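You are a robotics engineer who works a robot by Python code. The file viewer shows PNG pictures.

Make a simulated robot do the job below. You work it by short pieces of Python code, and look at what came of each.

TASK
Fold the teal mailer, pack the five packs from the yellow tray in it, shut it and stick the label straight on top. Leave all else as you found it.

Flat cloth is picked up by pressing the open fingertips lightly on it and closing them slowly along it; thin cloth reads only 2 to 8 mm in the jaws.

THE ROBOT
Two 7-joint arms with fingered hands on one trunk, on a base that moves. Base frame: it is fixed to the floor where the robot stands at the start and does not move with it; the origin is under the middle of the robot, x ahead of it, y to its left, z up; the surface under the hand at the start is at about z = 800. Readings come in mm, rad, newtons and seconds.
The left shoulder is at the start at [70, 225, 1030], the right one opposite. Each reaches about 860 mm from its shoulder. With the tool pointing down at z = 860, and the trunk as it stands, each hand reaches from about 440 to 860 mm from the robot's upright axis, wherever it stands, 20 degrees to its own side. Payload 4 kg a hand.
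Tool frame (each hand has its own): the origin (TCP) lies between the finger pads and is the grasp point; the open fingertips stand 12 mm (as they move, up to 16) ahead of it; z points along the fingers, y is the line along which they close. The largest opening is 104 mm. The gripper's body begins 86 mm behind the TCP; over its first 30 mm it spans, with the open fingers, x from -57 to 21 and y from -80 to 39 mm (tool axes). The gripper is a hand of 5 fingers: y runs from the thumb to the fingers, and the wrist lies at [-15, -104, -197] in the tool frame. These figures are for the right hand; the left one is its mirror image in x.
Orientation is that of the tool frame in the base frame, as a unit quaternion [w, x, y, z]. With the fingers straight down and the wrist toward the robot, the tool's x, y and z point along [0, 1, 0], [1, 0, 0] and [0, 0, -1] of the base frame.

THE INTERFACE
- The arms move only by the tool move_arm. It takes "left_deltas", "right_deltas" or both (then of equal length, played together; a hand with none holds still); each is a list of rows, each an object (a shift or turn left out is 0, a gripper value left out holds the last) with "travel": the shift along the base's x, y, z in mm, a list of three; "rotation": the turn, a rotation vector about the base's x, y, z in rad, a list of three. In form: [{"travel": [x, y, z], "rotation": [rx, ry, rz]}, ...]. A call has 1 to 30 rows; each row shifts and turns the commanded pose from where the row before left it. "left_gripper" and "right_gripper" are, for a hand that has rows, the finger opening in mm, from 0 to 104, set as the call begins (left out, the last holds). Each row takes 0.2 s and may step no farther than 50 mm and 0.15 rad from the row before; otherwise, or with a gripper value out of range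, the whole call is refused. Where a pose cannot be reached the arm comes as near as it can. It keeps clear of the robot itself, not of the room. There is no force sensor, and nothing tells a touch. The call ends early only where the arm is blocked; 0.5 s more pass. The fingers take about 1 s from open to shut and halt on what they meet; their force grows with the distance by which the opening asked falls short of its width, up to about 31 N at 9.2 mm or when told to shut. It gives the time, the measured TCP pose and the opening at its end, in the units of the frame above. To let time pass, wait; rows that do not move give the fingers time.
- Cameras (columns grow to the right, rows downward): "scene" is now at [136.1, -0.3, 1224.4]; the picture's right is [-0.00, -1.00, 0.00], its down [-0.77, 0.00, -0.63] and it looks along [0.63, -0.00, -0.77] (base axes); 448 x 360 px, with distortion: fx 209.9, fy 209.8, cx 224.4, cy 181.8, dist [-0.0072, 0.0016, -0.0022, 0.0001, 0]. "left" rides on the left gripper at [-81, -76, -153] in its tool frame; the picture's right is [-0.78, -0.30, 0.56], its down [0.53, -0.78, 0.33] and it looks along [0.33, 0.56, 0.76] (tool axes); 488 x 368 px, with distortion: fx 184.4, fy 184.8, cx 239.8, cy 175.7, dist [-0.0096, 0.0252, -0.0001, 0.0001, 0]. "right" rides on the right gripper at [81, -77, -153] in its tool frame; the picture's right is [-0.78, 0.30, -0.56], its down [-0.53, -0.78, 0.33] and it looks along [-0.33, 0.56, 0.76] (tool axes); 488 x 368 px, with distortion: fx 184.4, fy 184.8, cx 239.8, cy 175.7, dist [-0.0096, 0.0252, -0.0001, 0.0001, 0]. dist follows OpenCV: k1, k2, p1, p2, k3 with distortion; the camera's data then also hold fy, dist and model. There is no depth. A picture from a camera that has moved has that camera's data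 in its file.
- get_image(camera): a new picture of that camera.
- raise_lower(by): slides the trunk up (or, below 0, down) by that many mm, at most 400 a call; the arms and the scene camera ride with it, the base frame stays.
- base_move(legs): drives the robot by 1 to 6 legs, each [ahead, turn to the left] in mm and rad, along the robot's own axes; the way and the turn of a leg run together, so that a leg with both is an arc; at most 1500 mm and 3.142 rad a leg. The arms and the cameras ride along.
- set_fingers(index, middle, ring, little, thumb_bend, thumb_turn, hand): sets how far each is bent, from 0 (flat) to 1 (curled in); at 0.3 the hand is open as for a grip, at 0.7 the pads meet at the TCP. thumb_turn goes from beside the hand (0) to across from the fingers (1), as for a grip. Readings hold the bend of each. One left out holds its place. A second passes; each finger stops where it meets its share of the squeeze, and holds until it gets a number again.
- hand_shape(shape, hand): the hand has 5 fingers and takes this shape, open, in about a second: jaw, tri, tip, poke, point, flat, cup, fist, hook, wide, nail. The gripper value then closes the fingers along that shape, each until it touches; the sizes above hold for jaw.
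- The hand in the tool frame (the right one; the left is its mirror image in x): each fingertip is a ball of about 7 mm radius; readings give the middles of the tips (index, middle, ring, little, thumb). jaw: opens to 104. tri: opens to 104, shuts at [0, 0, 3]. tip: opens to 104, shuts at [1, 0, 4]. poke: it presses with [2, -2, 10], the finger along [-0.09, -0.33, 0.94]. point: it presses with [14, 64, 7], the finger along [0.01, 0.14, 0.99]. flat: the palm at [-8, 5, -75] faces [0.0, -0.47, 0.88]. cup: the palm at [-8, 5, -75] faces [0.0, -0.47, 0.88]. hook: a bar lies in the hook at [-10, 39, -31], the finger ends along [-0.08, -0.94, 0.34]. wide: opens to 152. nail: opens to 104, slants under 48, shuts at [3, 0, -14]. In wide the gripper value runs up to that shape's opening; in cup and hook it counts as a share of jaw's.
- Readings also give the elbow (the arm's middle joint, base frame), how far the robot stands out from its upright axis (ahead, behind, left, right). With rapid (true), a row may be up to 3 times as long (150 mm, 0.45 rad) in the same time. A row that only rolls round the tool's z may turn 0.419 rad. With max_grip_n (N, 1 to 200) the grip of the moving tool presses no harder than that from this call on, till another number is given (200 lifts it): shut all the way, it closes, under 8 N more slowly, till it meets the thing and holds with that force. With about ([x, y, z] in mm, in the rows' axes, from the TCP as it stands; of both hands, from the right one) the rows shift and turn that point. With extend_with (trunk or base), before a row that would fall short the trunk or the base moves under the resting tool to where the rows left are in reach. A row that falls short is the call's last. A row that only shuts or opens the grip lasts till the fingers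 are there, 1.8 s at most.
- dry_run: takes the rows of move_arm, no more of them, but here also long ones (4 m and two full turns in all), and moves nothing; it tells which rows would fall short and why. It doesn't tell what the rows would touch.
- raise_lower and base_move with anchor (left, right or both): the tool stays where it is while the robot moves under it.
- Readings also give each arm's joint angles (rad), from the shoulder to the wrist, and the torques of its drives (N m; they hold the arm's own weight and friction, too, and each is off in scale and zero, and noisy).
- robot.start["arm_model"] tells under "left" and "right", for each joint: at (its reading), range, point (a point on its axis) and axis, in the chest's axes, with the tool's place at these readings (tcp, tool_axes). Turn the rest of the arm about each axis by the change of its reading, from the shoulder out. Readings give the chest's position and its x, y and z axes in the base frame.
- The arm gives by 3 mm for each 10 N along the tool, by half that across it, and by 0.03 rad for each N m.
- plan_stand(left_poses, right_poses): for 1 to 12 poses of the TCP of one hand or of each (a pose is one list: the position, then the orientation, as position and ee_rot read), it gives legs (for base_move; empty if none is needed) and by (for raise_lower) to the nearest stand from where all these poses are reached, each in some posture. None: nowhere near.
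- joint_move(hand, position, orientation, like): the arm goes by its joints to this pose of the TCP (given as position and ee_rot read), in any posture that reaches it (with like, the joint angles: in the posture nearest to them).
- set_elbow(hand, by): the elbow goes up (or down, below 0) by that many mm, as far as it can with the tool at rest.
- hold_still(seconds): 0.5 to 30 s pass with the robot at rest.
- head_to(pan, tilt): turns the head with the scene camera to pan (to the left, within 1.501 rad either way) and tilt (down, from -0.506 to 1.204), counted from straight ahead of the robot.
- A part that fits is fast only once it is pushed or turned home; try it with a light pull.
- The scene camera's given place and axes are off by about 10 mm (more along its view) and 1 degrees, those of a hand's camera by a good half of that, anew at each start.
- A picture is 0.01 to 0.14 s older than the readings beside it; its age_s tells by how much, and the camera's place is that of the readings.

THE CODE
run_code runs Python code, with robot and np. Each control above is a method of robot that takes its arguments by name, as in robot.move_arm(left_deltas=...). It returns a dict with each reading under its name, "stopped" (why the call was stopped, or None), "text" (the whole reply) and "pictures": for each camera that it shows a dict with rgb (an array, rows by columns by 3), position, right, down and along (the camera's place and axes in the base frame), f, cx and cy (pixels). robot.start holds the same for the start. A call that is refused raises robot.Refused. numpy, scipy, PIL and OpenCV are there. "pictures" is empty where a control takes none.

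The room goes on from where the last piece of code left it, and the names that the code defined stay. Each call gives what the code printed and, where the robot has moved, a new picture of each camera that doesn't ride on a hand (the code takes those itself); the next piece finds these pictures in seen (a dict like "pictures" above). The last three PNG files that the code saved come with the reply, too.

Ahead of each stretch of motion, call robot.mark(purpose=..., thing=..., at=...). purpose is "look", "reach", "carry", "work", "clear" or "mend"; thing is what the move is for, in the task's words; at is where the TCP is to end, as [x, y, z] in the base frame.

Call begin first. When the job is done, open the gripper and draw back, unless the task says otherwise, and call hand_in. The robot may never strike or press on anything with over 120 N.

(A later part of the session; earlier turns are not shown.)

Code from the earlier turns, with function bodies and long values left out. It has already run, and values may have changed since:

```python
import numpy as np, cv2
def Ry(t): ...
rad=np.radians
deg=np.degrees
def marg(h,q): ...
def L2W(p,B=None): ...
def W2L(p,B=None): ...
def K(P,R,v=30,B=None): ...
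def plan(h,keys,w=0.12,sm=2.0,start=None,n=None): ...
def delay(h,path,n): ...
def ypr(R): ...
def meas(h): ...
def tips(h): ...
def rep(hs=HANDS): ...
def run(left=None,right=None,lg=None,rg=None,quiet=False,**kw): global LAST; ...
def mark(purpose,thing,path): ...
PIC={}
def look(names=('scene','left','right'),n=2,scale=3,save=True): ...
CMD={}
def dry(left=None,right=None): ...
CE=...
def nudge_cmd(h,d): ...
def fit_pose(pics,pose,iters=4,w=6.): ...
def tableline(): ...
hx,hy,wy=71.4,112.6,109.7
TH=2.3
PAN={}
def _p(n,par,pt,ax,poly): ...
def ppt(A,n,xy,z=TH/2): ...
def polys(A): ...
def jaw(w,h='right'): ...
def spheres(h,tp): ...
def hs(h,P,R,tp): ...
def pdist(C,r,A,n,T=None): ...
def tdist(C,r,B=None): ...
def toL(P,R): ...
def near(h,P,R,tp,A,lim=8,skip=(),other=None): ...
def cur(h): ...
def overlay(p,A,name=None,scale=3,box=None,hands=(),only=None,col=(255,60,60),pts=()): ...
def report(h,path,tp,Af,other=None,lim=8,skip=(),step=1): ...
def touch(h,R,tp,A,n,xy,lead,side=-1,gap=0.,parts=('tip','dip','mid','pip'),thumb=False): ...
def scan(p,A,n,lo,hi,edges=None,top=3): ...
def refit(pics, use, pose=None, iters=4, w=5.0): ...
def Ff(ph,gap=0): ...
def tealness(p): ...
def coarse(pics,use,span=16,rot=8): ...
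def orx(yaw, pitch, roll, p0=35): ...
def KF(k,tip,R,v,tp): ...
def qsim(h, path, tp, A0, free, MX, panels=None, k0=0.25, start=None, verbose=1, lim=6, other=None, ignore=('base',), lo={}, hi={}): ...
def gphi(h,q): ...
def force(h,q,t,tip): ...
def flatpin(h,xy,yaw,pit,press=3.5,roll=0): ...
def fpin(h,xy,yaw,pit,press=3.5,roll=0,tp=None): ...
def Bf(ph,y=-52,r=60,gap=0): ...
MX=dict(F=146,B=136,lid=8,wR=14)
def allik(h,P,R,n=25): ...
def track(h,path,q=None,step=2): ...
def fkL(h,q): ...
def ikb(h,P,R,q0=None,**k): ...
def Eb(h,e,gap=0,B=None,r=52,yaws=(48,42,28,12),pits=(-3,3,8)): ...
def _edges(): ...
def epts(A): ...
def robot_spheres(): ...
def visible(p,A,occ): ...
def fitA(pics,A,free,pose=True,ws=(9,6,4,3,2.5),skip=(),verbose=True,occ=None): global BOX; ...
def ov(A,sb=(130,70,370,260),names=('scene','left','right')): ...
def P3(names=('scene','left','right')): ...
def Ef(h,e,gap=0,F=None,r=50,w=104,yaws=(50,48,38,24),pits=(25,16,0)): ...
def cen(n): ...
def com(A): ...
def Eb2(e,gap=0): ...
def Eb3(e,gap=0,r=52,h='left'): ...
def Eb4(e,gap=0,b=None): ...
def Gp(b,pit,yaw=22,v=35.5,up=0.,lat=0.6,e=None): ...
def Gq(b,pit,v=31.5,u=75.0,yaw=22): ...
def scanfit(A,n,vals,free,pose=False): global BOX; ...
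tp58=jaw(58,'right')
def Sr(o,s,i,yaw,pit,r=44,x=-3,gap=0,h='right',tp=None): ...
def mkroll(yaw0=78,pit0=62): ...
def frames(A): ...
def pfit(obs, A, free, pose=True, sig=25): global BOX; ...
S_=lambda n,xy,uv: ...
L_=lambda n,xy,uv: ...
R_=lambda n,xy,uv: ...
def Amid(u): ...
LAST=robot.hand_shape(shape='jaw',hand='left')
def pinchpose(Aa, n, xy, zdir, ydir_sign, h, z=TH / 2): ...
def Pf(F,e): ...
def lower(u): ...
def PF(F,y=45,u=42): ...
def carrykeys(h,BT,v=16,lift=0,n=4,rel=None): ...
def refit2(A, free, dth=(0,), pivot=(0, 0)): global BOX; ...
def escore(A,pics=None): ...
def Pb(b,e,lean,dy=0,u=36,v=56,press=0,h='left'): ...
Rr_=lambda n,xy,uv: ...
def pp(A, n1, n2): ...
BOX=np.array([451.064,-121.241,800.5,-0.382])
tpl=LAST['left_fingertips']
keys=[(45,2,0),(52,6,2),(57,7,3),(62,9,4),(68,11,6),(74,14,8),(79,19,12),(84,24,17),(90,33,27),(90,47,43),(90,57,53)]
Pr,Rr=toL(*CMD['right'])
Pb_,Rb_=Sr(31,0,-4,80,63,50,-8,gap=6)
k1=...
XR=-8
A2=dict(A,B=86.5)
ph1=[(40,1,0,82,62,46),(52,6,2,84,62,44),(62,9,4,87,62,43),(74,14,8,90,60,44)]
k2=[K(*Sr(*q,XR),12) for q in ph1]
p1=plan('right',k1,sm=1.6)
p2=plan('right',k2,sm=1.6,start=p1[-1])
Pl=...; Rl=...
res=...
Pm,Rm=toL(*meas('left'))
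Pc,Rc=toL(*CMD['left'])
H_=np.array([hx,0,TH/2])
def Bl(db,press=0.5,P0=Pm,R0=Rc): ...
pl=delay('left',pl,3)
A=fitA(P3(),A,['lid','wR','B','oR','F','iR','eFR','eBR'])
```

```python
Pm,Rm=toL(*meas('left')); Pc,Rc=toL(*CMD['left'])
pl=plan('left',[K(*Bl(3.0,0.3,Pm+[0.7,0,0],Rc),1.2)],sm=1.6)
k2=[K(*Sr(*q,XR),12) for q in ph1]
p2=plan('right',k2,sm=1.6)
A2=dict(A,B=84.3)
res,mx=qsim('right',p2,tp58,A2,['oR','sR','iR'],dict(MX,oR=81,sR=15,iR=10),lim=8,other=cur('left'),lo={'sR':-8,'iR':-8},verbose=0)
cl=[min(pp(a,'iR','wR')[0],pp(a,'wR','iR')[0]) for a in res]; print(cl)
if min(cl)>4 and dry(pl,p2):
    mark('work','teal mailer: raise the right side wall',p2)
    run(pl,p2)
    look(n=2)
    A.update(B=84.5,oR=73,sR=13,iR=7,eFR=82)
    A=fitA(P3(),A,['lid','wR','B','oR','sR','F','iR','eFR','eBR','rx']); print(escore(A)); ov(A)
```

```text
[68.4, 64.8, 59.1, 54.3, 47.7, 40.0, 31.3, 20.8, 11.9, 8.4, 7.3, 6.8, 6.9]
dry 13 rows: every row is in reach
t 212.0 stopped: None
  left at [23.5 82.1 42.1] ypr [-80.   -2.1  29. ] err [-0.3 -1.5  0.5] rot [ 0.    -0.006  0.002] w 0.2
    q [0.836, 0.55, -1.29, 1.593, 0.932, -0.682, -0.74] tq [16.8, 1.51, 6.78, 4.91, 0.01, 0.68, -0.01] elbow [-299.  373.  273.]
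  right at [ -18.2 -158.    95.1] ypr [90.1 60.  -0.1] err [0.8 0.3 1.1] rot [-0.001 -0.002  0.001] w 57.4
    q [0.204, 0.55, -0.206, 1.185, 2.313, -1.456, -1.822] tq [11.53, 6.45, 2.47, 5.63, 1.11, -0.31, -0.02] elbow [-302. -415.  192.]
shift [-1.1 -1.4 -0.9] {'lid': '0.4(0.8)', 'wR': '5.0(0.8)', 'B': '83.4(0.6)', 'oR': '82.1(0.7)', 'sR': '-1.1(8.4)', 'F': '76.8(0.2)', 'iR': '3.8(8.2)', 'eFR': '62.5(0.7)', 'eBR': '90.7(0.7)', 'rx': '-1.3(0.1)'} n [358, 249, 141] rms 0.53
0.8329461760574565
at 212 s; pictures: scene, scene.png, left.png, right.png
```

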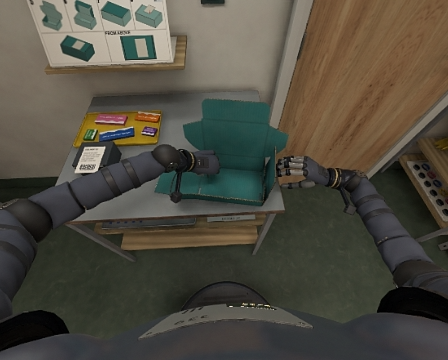

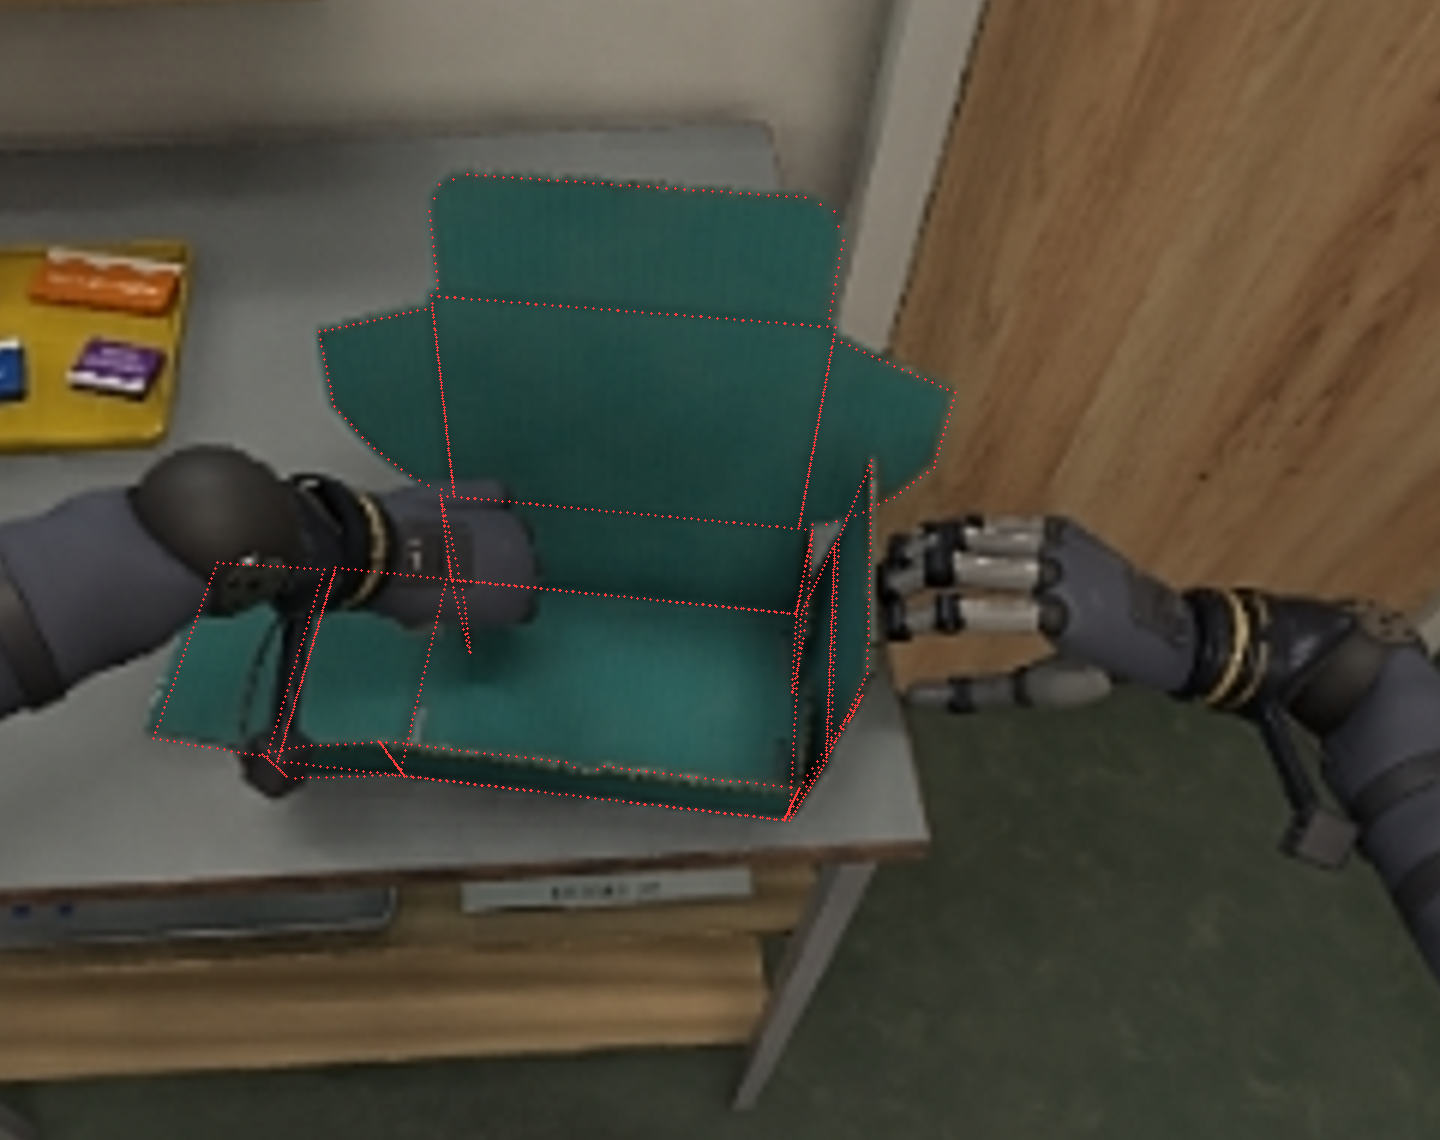

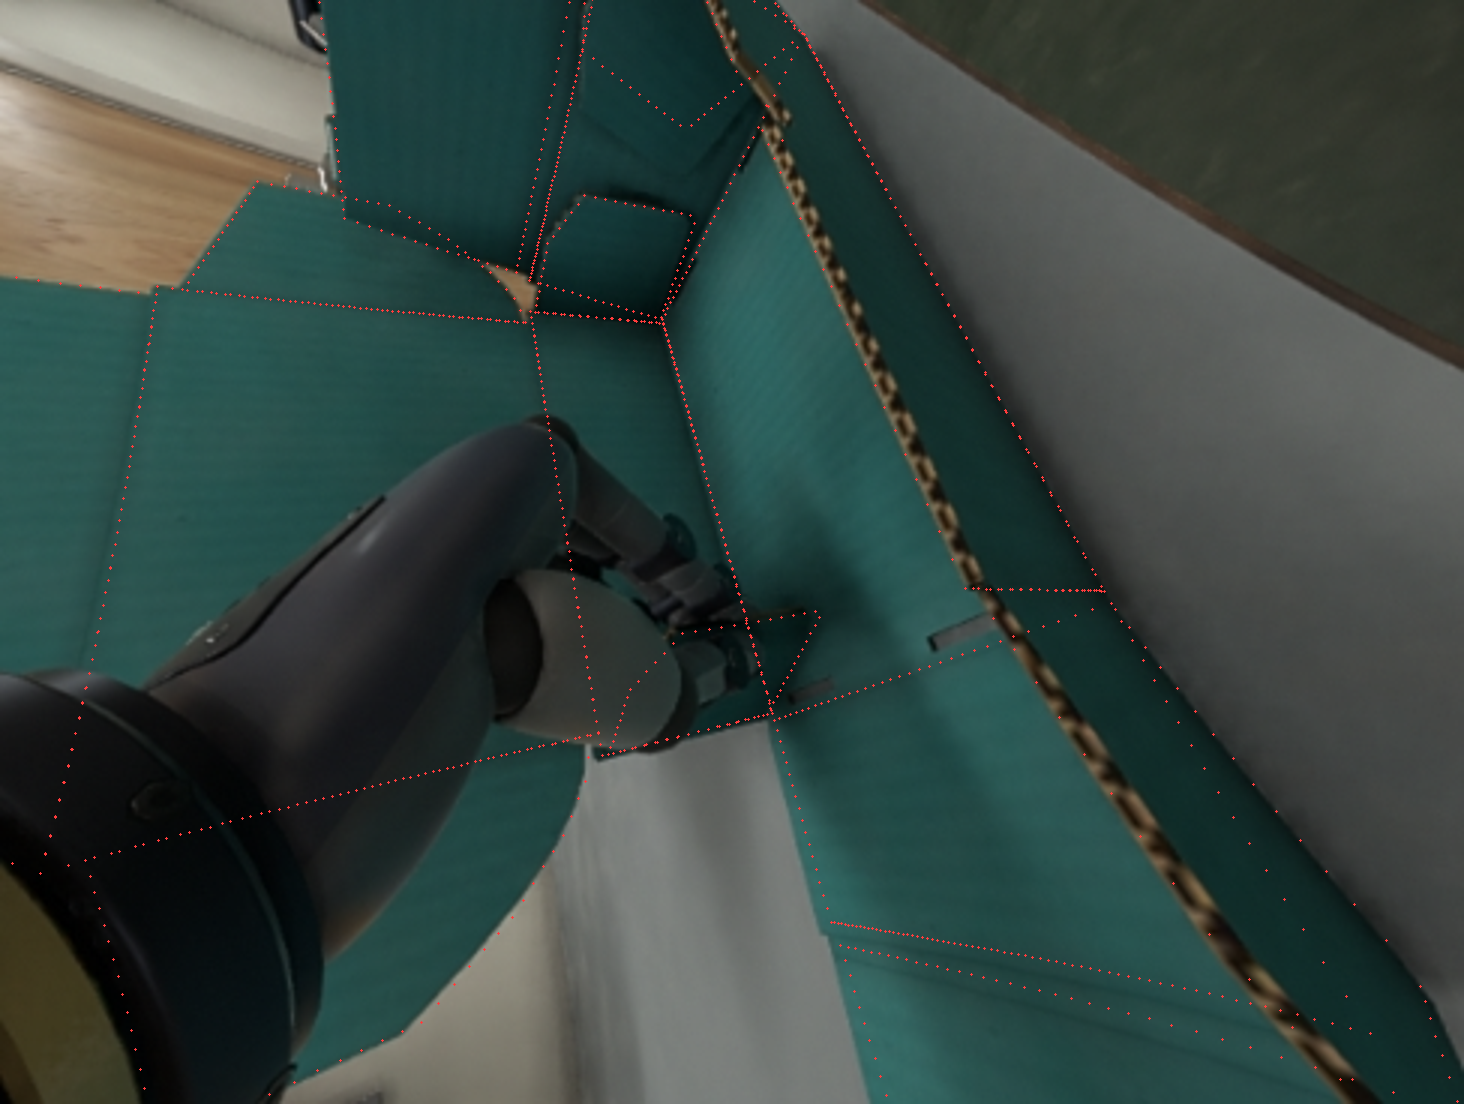

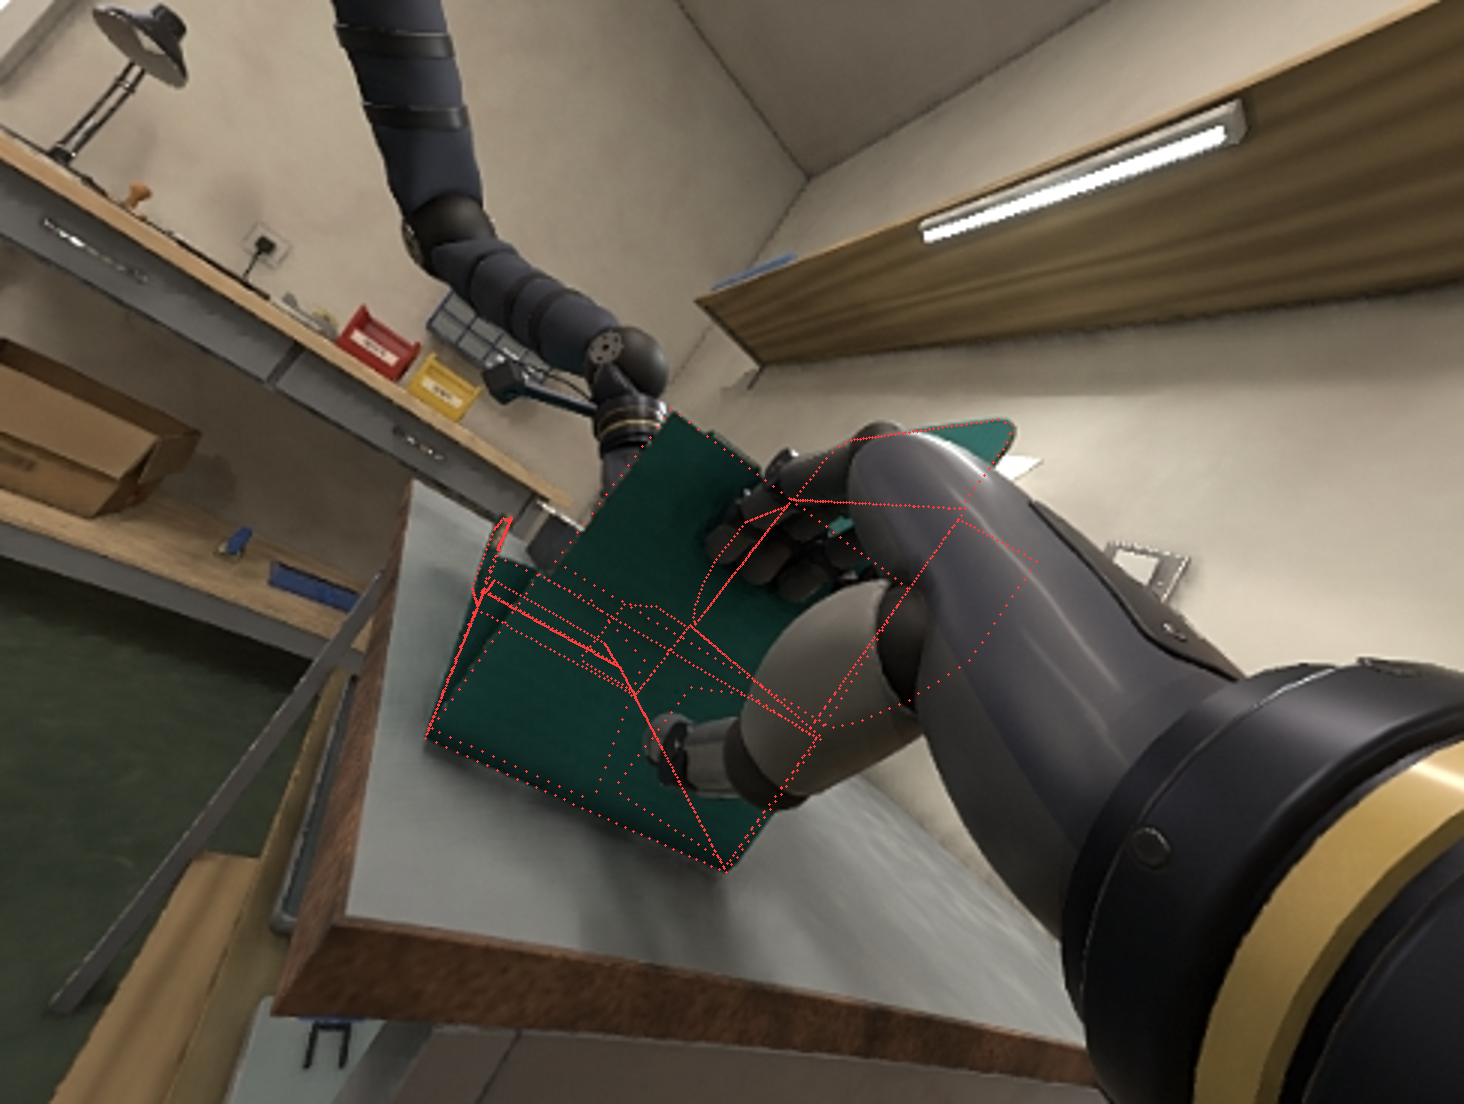

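```python
A.update(eFR=82,eBR=86,sR=2,iR=1,dz=2.5)
A=fitA(P3(),A,['lid','wR','B','oR','iR','F','eFR','eBR','rx','ry','dz','oL']); print(escore(A))
print(polys(A)['eFR'].round(1)); print(polys(A)['eBR'].round(1)); print(polys(A)['sR'].round(1))
for n in ('oR','sR','iR','eFR','B'): print(n,PAN[n][1],PAN[n][2])
print(tips('right').round(1), near('right',*toL(*meas('right')),LAST['right_fingertips'],A,20))
A0=dict(A,rx=0,ry=0,dz=0,oL=0,B=89.5,oR=90,sR=90,iR=0,F=90,eFR=90)
print(polys(A0)['eFR'].round(1),polys(A0)['sR'].round(1))
```

```text
shift [-0.4  0.5  0.3] {'lid': '-0.6(0.8)', 'wR': '4.6(0.8)', 'B': '84.0(0.5)', 'oR': '82.0(0.5)', 'iR': '1.2(1.1)', 'F': '76.9(0.3)', 'eFR': '62.0(0.7)', 'eBR': '90.8(0.7)', 'rx': '-0.9(0.1)', 'ry': '-0.2(0.2)', 'dz': '1.2(0.2)', 'oL': '2.7(0.5)'} n [359, 250, 129] rms 0.47
0.8522237213317363
[[ -72.  -109.6    6.4]
 [ -17.3 -139.3   19.8]
 [ -14.7 -141.1   24. ]
 [ -26.  -140.3   71.7]
 [ -51.3 -128.    78.9]
 [ -87.6 -108.5   72.5]]
[[  71.6 -109.6    6.8]
 [   8.4 -108.7   13.3]
 [   4.8 -108.5   17.1]
 [   9.7 -107.7   65.9]
 [  36.9 -107.9   76.2]
 [  78.5 -108.5   74.5]]
[[ -69.5 -121.6   76.7]
 [  69.1 -121.6   77.1]
 [  69.1 -122.2   84.1]
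 [ -69.5 -122.2   83.7]]
oR [   0.   -112.6     1.15] [-1.  0.  0.]
sR [   0.   -185.9     1.15] [-1.  0.  0.]
iR [   0.   -192.9     1.15] [-1.  0.  0.]
eFR [   0.   -109.7     1.15] [-1.  0.  0.]
B [71.4   0.    1.15] [ 0. -1.  0.]
[[ -21.2 -135.7  123.8]
 [  -4.7 -135.3  124.4]
 [  12.1 -138.3  125.9]
 [  27.2 -146.9  135. ]
 [ -15.2 -173.    61.3]] ['iR~tip1 2']
[[ -71.4 -109.7    3.7]
 [  -7.8 -109.7    3.7]
 [  -3.8 -109.7    7.2]
 [  -3.8 -109.7   56.2]
 [ -29.8 -109.7   69.1]
 [ -71.4 -109.7   71.6]] [[ -69.3 -112.6   74.4]
 [  69.3 -112.6   74.4]
 [  69.3 -105.6   74.4]
 [ -69.3 -105.6   74.4]]
at 212 s; pictures: none, as the robot has not moved
```

```python
A.update(eFR=84,eBR=88,oL=0,rx=0,ry=0,dz=0)
Pm,Rm=toL(*meas('left')); Pc,Rc=toL(*CMD['left'])
Pn,Rn=Bl(-5.6,1.0,Pm+[0,0.5,0],Rc); print(Pm.round(1),Pn.round(1))
pl=plan('left',[K(Pn,Rn,1.6)],sm=1.6)
ph2=[(89,8,5,90,57,42),(90,19,15,90,51,42),(90,32,27,90,43,42),(90,46,42,90,31,43)]
k2=[K(*Sr(*q,XR,gap=-2),9) for q in ph2]
for k in k2: print(W2L(k[0]).round(1))
p2=delay('right',plan('right',k2,sm=1.6,w=0.07),2)
A2=dict(A,B=89.5)
res,mx=qsim('right',p2,tp58,A2,['oR','sR','iR'],dict(MX,oR=82,sR=3,iR=3),lim=10,other=cur('left'),lo={'sR':-8,'iR':-8},hi={'oR':90})
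dry(pl,p2)
```

```text
[24.2 83.3 42.1] [20.4 83.8 36.3]
[ -19.  -133.5   95.7]
[ -19.  -117.9   93.8]
[ -19.  -105.4   85.7]
[-19.  -98.   71.9]
0 [ -16. -157.   94.] {'oR': 82, 'sR': 2, 'iR': 1} ['iR~tip1 -0']
1 [ -16. -157.   94.] {'oR': 82, 'sR': 2, 'iR': 1} ['iR~tip1 -0']
2 [ -16. -154.   94.] {'oR': 82, 'sR': 5, 'iR': 2} ['iR~tip1 -0']
3 [ -17. -147.   95.] {'oR': 82, 'sR': 12, 'iR': 5} ['iR~tip1 -0']
4 [ -18. -138.   95.] {'oR': 82, 'sR': 17, 'iR': 10} ['iR~tip1 -0']
5 [ -19. -129.   95.] {'oR': 83, 'sR': 22, 'iR': 15} ['iR~tip1 -0']
6 [ -19. -120.   94.] {'oR': 85, 'sR': 27, 'iR': 19} ['iR~tip1 -0']
7 [ -19. -113.   91.] {'oR': 85, 'sR': 33, 'iR': 24} ['oR~tip4 9', 'iR~tip1 -0']
8 [ -19. -107.   86.] {'oR': 85, 'sR': 38, 'iR': 30} ['eFR~tip4 7', 'oR~tip4 5', 'iR~tip1 -0']
9 [ -19. -103.   82.] {'oR': 85, 'sR': 43, 'iR': 34} ['eFR~tip4 5', 'oR~tip4 4', 'iR~tip1 -0']
10 [ -19. -101.   77.] {'oR': 85, 'sR': 47, 'iR': 39} ['eFR~tip4 4', 'oR~tip4 3', 'iR~tip1 -0']
11 [-19. -99.  73.] {'oR': 85, 'sR': 50, 'iR': 42} ['eFR~tip4 3', 'oR~tip4 3', 'iR~tip1 -0']
12 [-19. -98.  72.] {'oR': 85, 'sR': 52, 'iR': 44} ['eFR~tip4 3', 'oR~tip4 2', 'iR~tip1 -0']
dry 13 rows: every row is in reach
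at 212 s; pictures: scene
```

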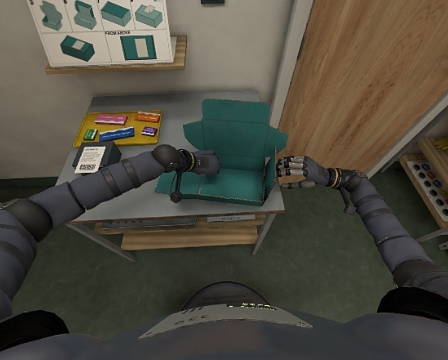

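```python
mark('work','teal mailer: roll the right inner wall over the ears',p2)
run(pl,p2)
look(n=2)
A.update(B=89.5,oR=90,sR=46,iR=42,eFR=89,eBR=90,wR=2)
A=fitA(P3(),A,['lid','wR','B','oR','iR','sR','F','rx','dz']); print(escore(A)); ov(A)
```

```text
t 215.1 stopped: None
  left at [19.  84.1 36.2] ypr [-78.4  -0.8  34.1] err [-1.4  0.4 -0.1] rot [-0.002  0.     0.007] w 0.2
    q [0.763, 0.569, -1.267, 1.637, 0.773, -0.611, -0.688] tq [14.68, 0.28, 5.24, 5.8, 0.32, 0.93, -0.01] elbow [-320.  375.  261.]
  right at [-17.2 -98.2  72.7] ypr [89.8 31.2 -0.2] err [ 1.8 -0.2  0.8] rot [ 0.003 -0.003 -0.004] w 57.9
    q [0.286, 0.665, -0.476, 1.55, 1.864, -1.045, -1.386] tq [10.99, 5.13, 2.31, 4.07, 0.51, 0.05, -0.14] elbow [-274. -442.  214.]
shift [-3.3  3.1 -1.4] {'lid': '-3.9(0.8)', 'wR': '3.3(1.0)', 'B': '92.9(0.6)', 'oR': '90.4(0.7)', 'iR': '52.8(6.0)', 'sR': '34.5(6.2)', 'F': '76.5(0.2)', 'rx': '0.3(0.1)', 'dz': '-0.2(0.2)'} n [270, 219, 236] rms 0.46
0.8699239261544565
at 215 s; pictures: scene, scene.png, left.png, right.png
```

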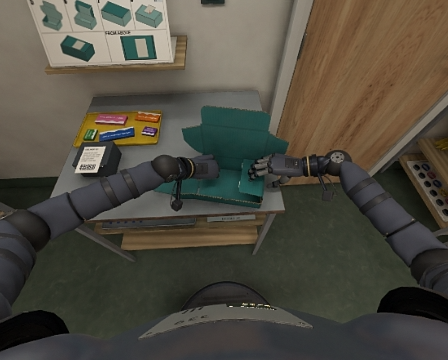

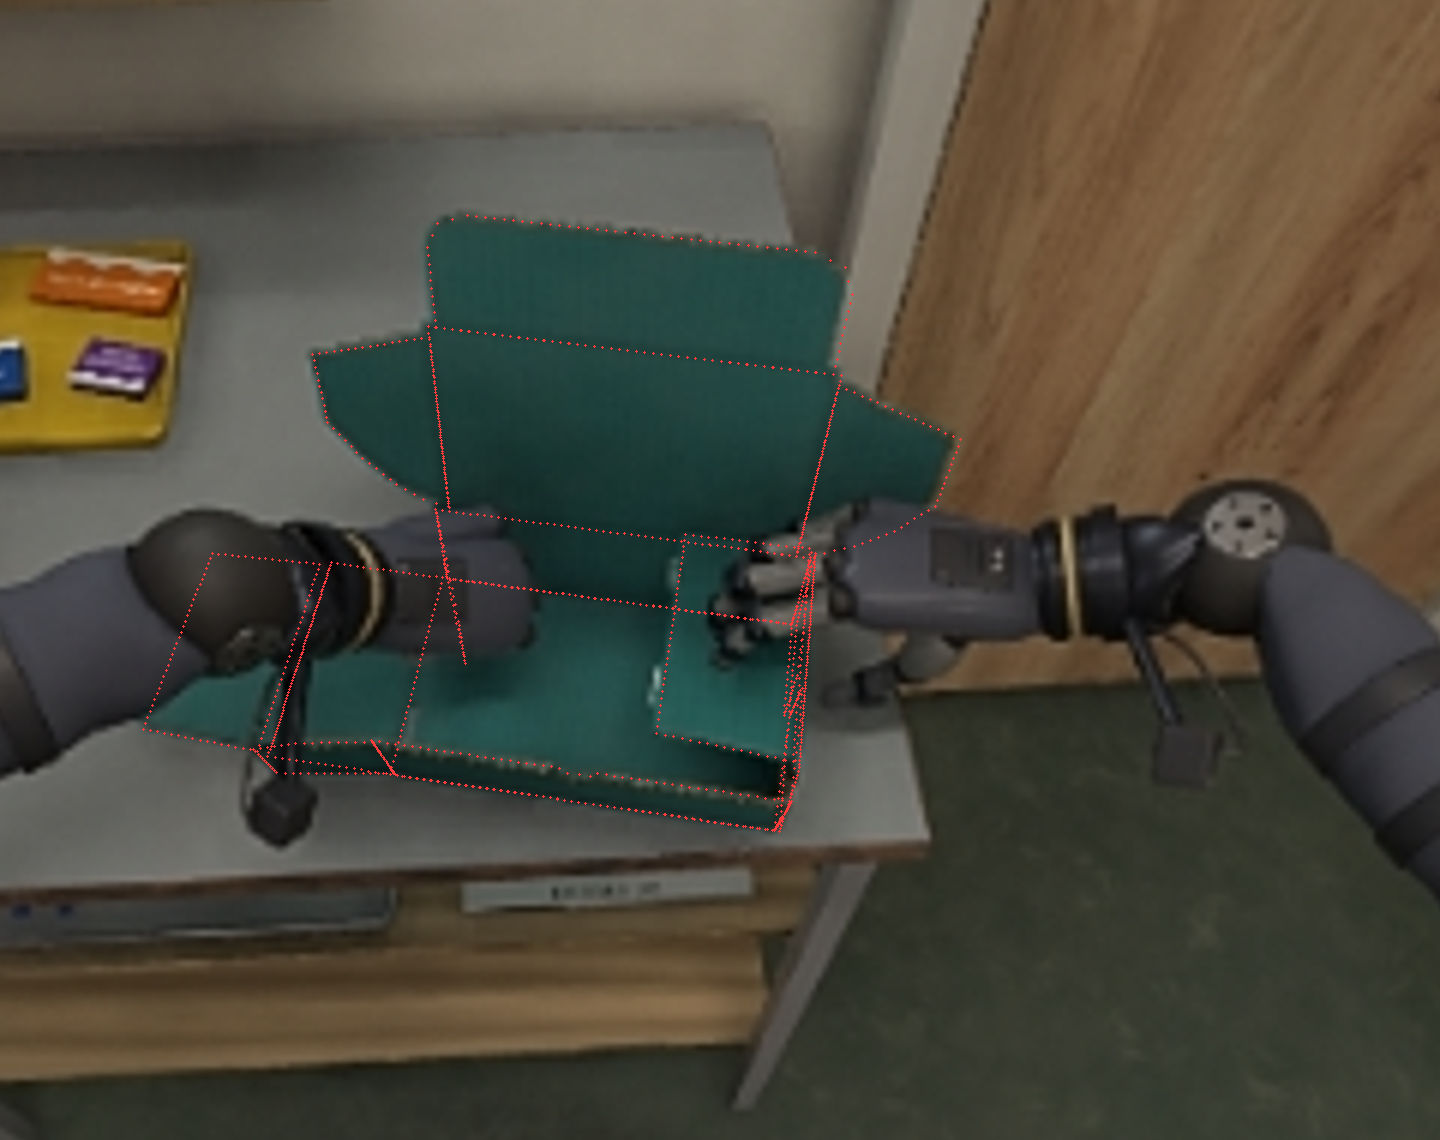

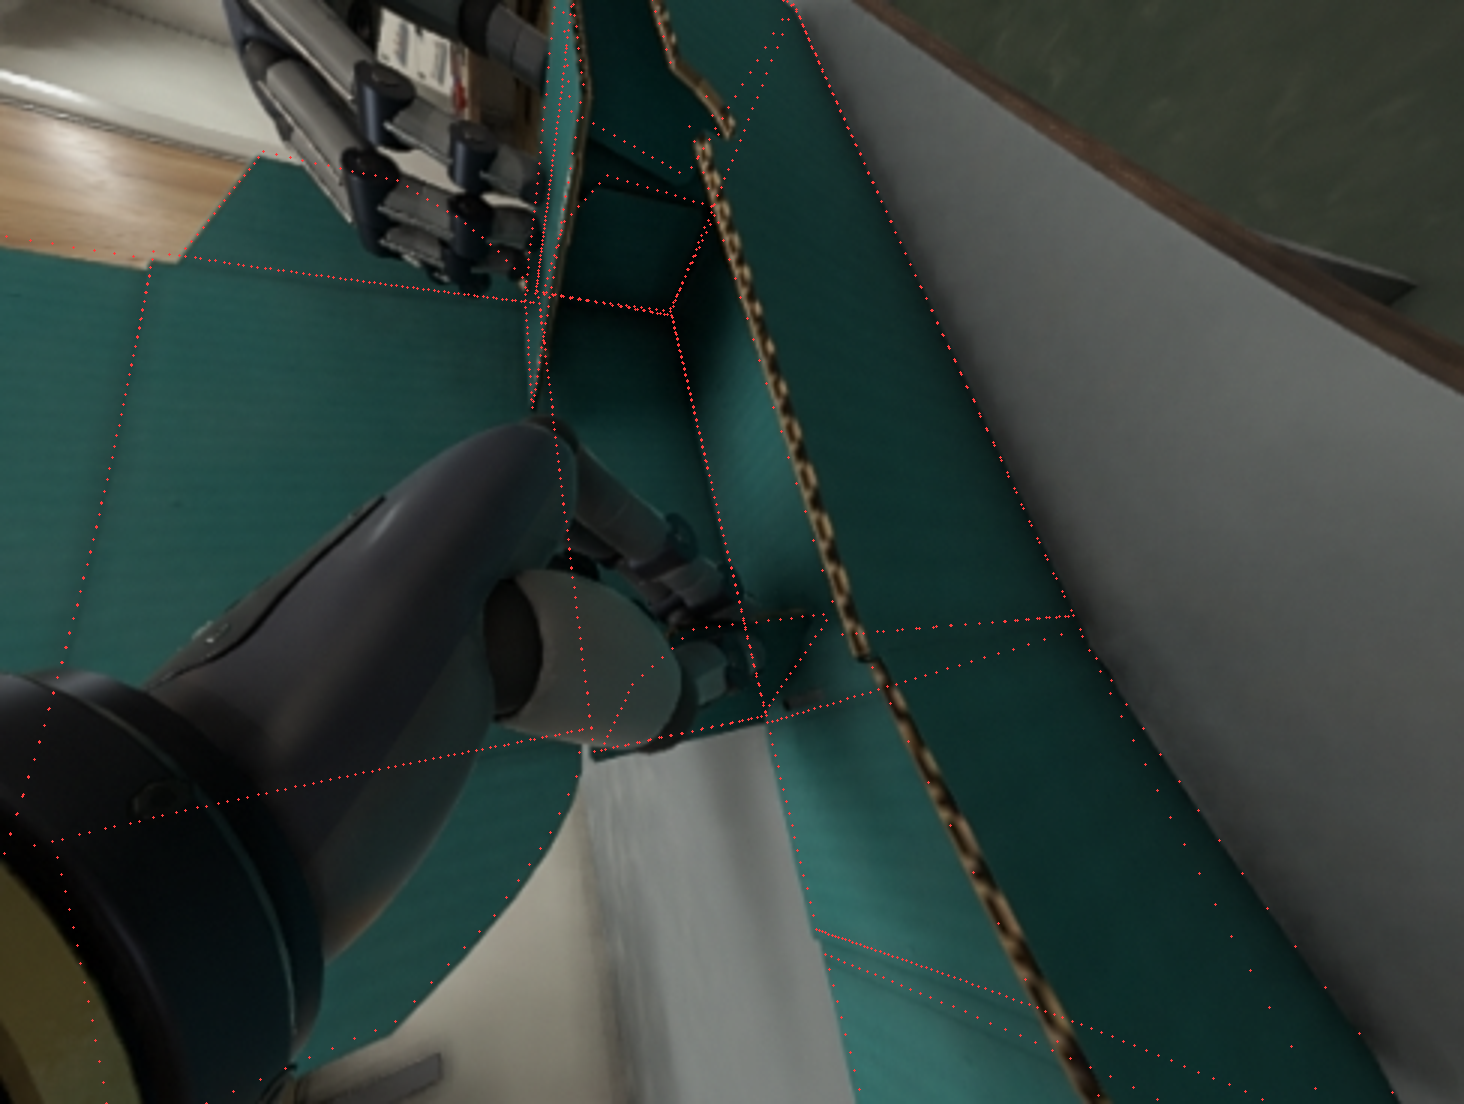

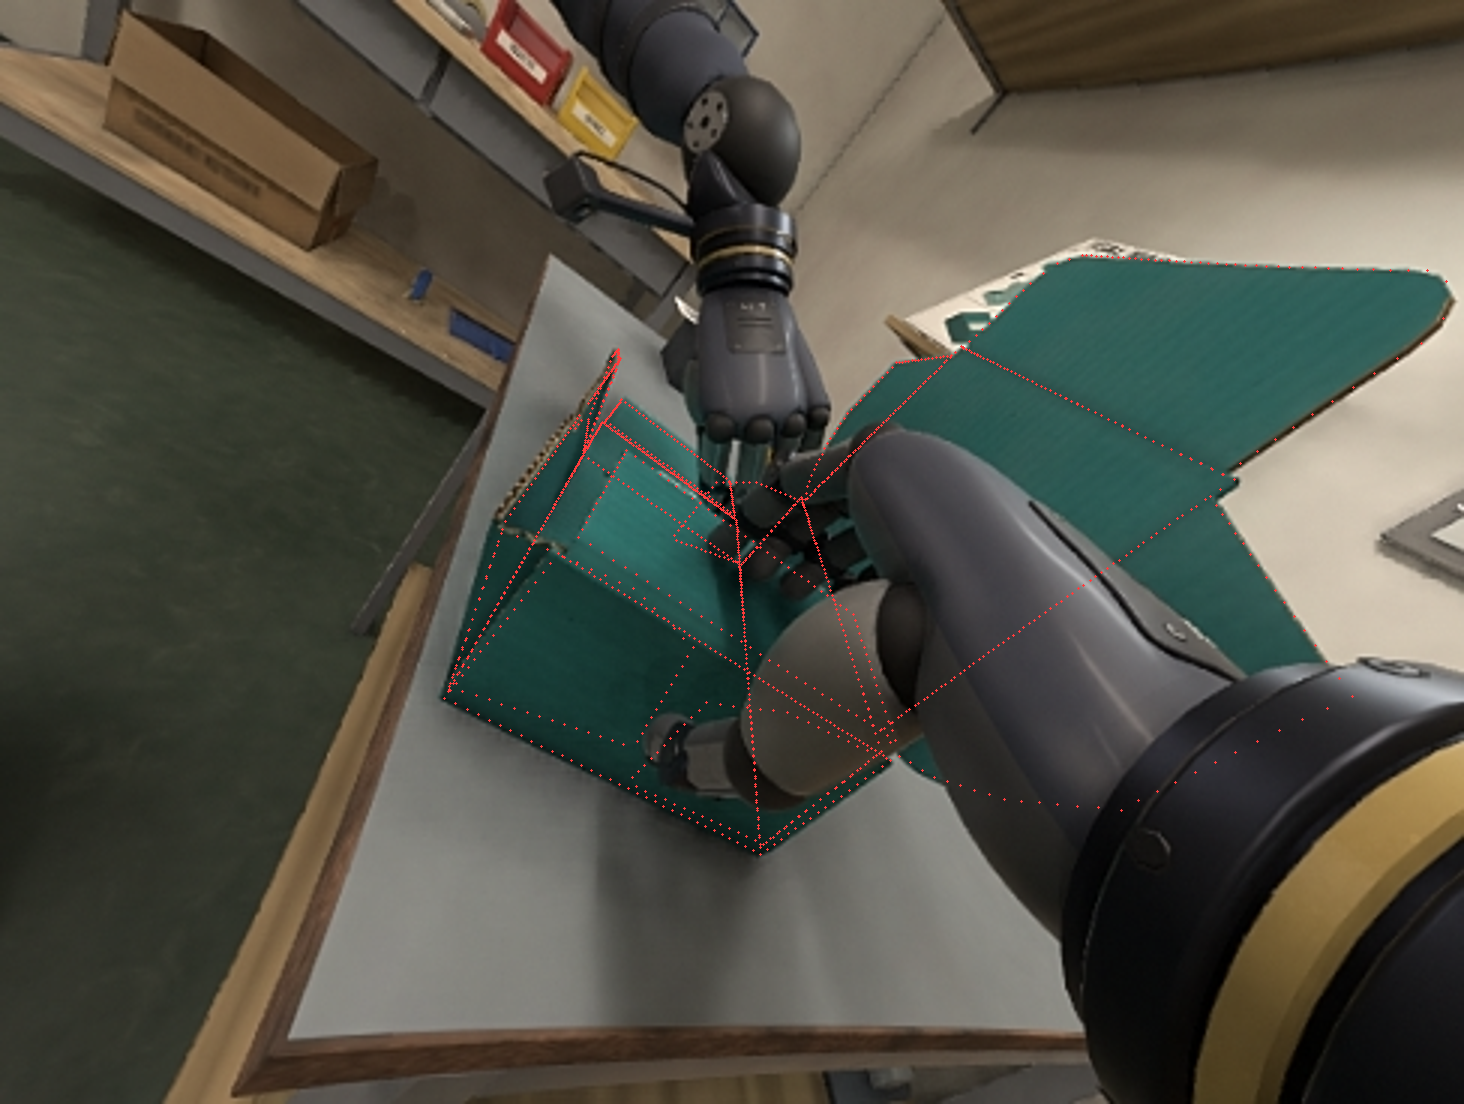

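```python
A.update(rx=0,dz=0,B=90,lid=-2,sR=42,iR=44)
BOX=np.r_[L2W((1.5,-2,0)),BOX[3]]
for _ in range(2): A=fitA(P3(),A,['lid','wR','B','oR','iR','F','eFL'],ws=(5,3,2.5)); print(escore(A))
def zoom(c,box,s=8,name=None,A_=None,gain=1.0,**kw):
    p=dict(PIC[c]); p['rgb']=np.clip(255*(p['rgb']/255.*gain)**0.8,0,255).astype(np.uint8)
    return overlay(p,A_,name or c,s,box,**kw)
zoom('right',(130,130,270,260),9,'r0',gain=1.4); zoom('right',(130,130,270,260),9,'right',A,gain=1.4); overlay(PIC['left'],A,'left',3); None
```

```text
shift [-1.6  2.2 -0.1] {'lid': '-3.4(0.8)', 'wR': '2.3(0.9)', 'B': '92.4(0.6)', 'oR': '89.9(0.4)', 'iR': '45.6(0.6)', 'F': '76.6(0.2)', 'eFL': '-8.0(0.7)'} n [277, 220, 234] rms 0.46
0.8754349855599194
shift [ 0.  -0.3  0. ] {'lid': '-3.7(0.8)', 'wR': '2.3(0.9)', 'B': '92.7(0.6)', 'oR': '90.2(0.4)', 'iR': '45.2(0.6)', 'F': '76.7(0.2)', 'eFL': '-7.9(0.7)'} n [279, 222, 239] rms 0.46
0.8738572821889266
at 215 s; pictures: r0.png, right.png, left.png
```

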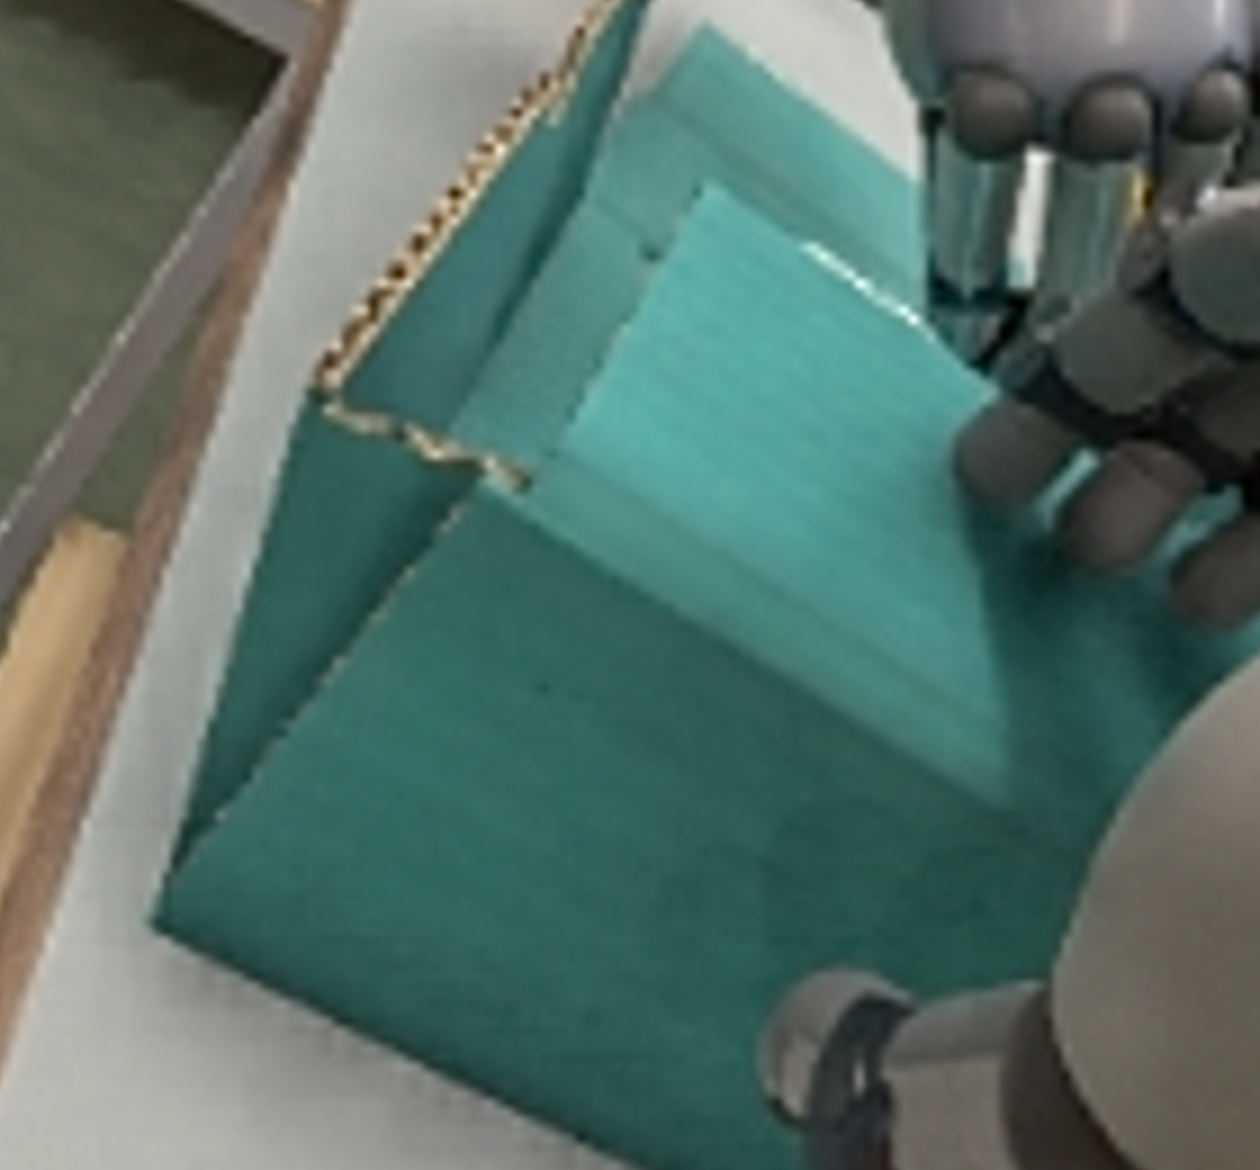

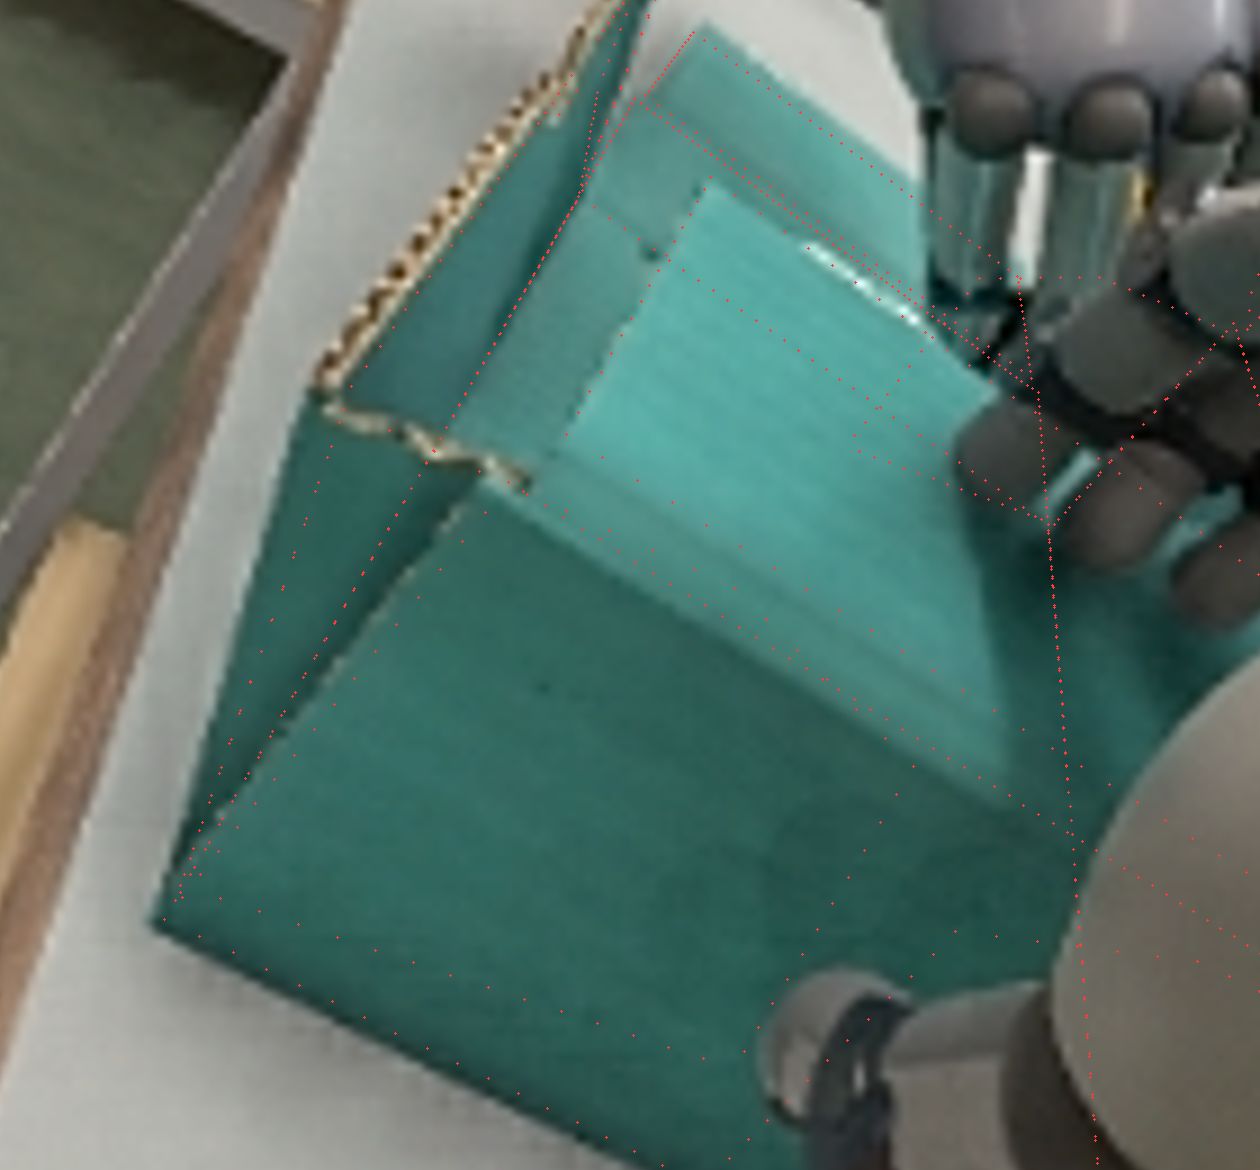

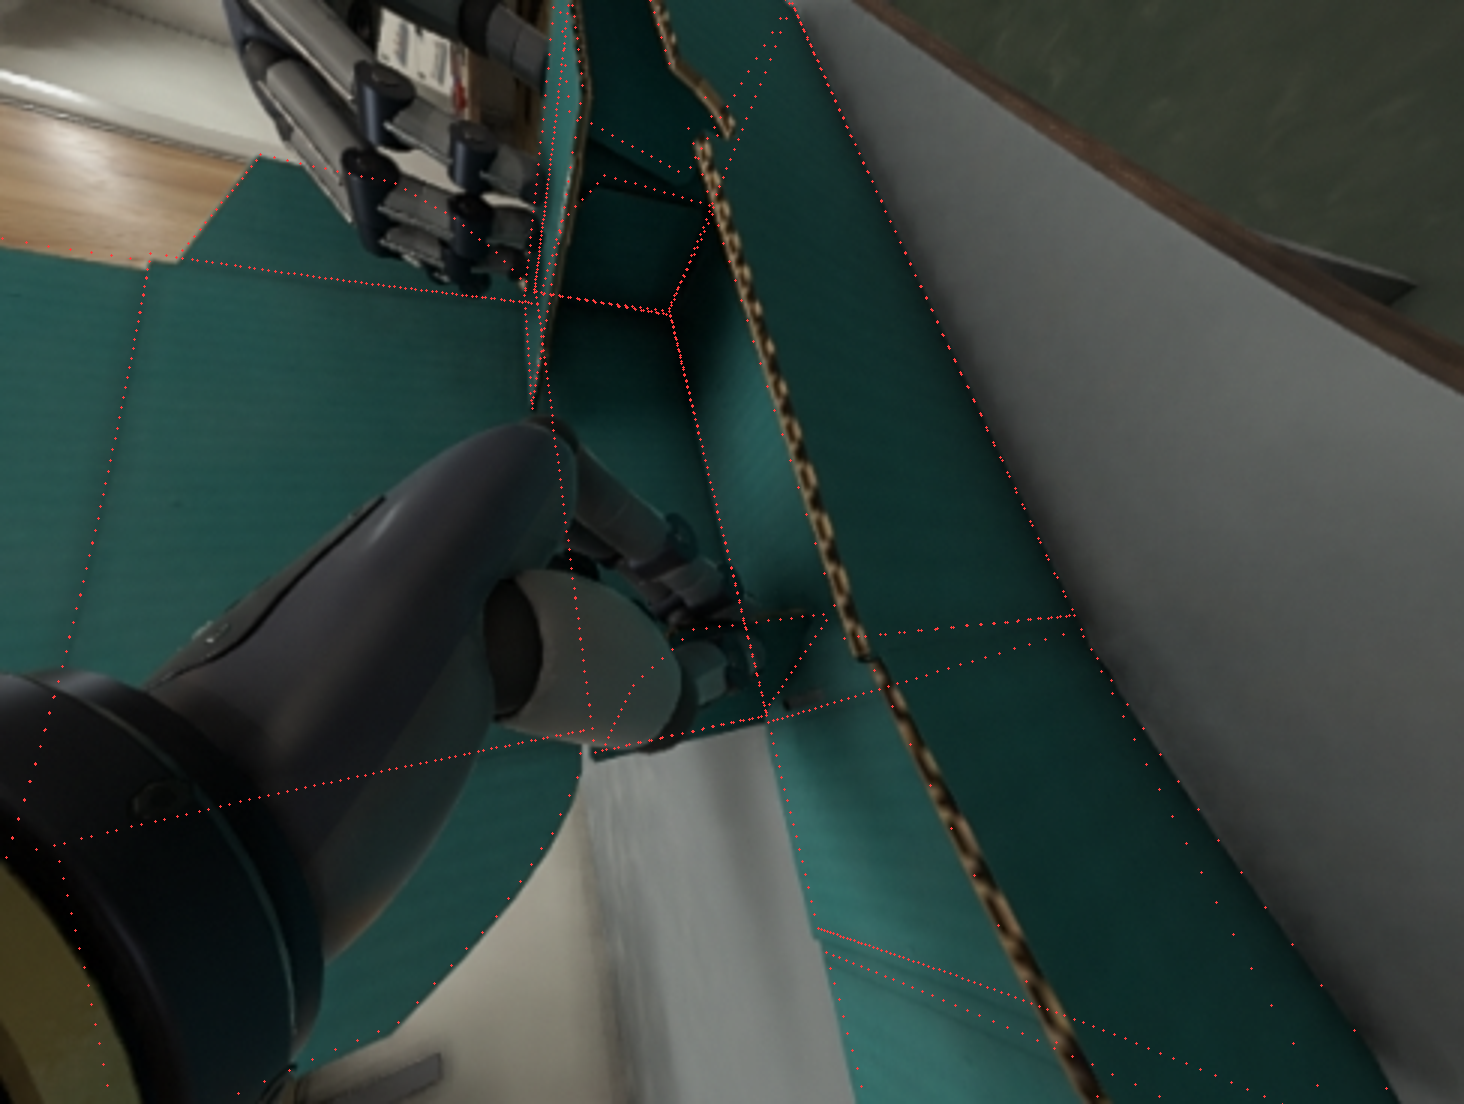

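```python
B0=BOX.copy()
for names in (('scene','left'),('scene','right'),('left',),('right',),('scene',)):
    BOX=np.r_[L2W((0,2,0),B0),B0[3]]; a=fitA(P3(names),dict(A,B=90,lid=-2),['lid','B','iR','F'],ws=(6,4,3,2.5)); print(names,W2L(BOX[:3],B0).round(1),round(deg(BOX[3]-B0[3]),1),round(escore(a,P3(names)),3))
BOX=B0
print(tips('right').round(1), near('right',*toL(*meas('right')),LAST['right_fingertips'],A,20))
print(CE)
```

```text
shift [-0.  -0.9  0.1] {'lid': '-0.1(0.9)', 'B': '90.4(0.6)', 'iR': '45.0(0.2)', 'F': '76.9(0.2)'} n [284, 231] rms 0.42
('scene', 'left') [-0.   1.1  0. ] 0.1 0.881
shift [ 0.1 -3.1 -0. ] {'lid': '-4.9(0.9)', 'B': '93.6(0.7)', 'iR': '45.3(0.6)', 'F': '76.3(0.3)'} n [276, 238] rms 0.48
('scene', 'right') [ 0.1 -1.1  0. ] -0.0 0.91
shift [-0.1  0.6  0. ] {'lid': '3.5(1.5)', 'B': '88.4(0.9)', 'iR': '44.8(0.2)', 'F': '76.9(0.2)'} n [236] rms 0.39
('left',) [-0.1  2.6  0. ] 0.0 0.819
shift [-0.2 -4.4 -0.2] {'lid': '-8.0(1.0)', 'B': '95.9(0.7)', 'iR': '44.9(0.6)', 'F': '76.7(0.3)'} n [242] rms 0.45
('right',) [-0.2 -2.4  0. ] -0.2 0.896
shift [-0.3 -1.4 -0.1] {'lid': '-1.5(1.3)', 'B': '91.3(0.9)', 'iR': '43.6(2.4)', 'F': '74.1(0.5)'} n [285] rms 0.37
('scene',) [-0.3  0.6  0. ] -0.1 0.95
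[[ -17.3  -68.1   87.6]
 [  -0.9  -67.4   88.6]
 [  15.6  -69.9   90.8]
 [  30.6  -72.8  103. ]
 [ -10.8 -131.7   50.7]] ['eFR~tip4 12', 'eBR~tip4 17', 'wR~palm 20', 'oR~tip4 11', 'iR~tip0 -2']
{'scene': array([-3.491,  3.41 , -1.888, -0.012,  0.   ,  0.008]), 'left': array([ 1.598, -0.468,  0.572, -0.01 , -0.015,  0.004]), 'right': array([ 2.245,  1.484, -2.897,  0.004, -0.003, -0.004])}
at 215 s; pictures: none, as the robot has not moved
```

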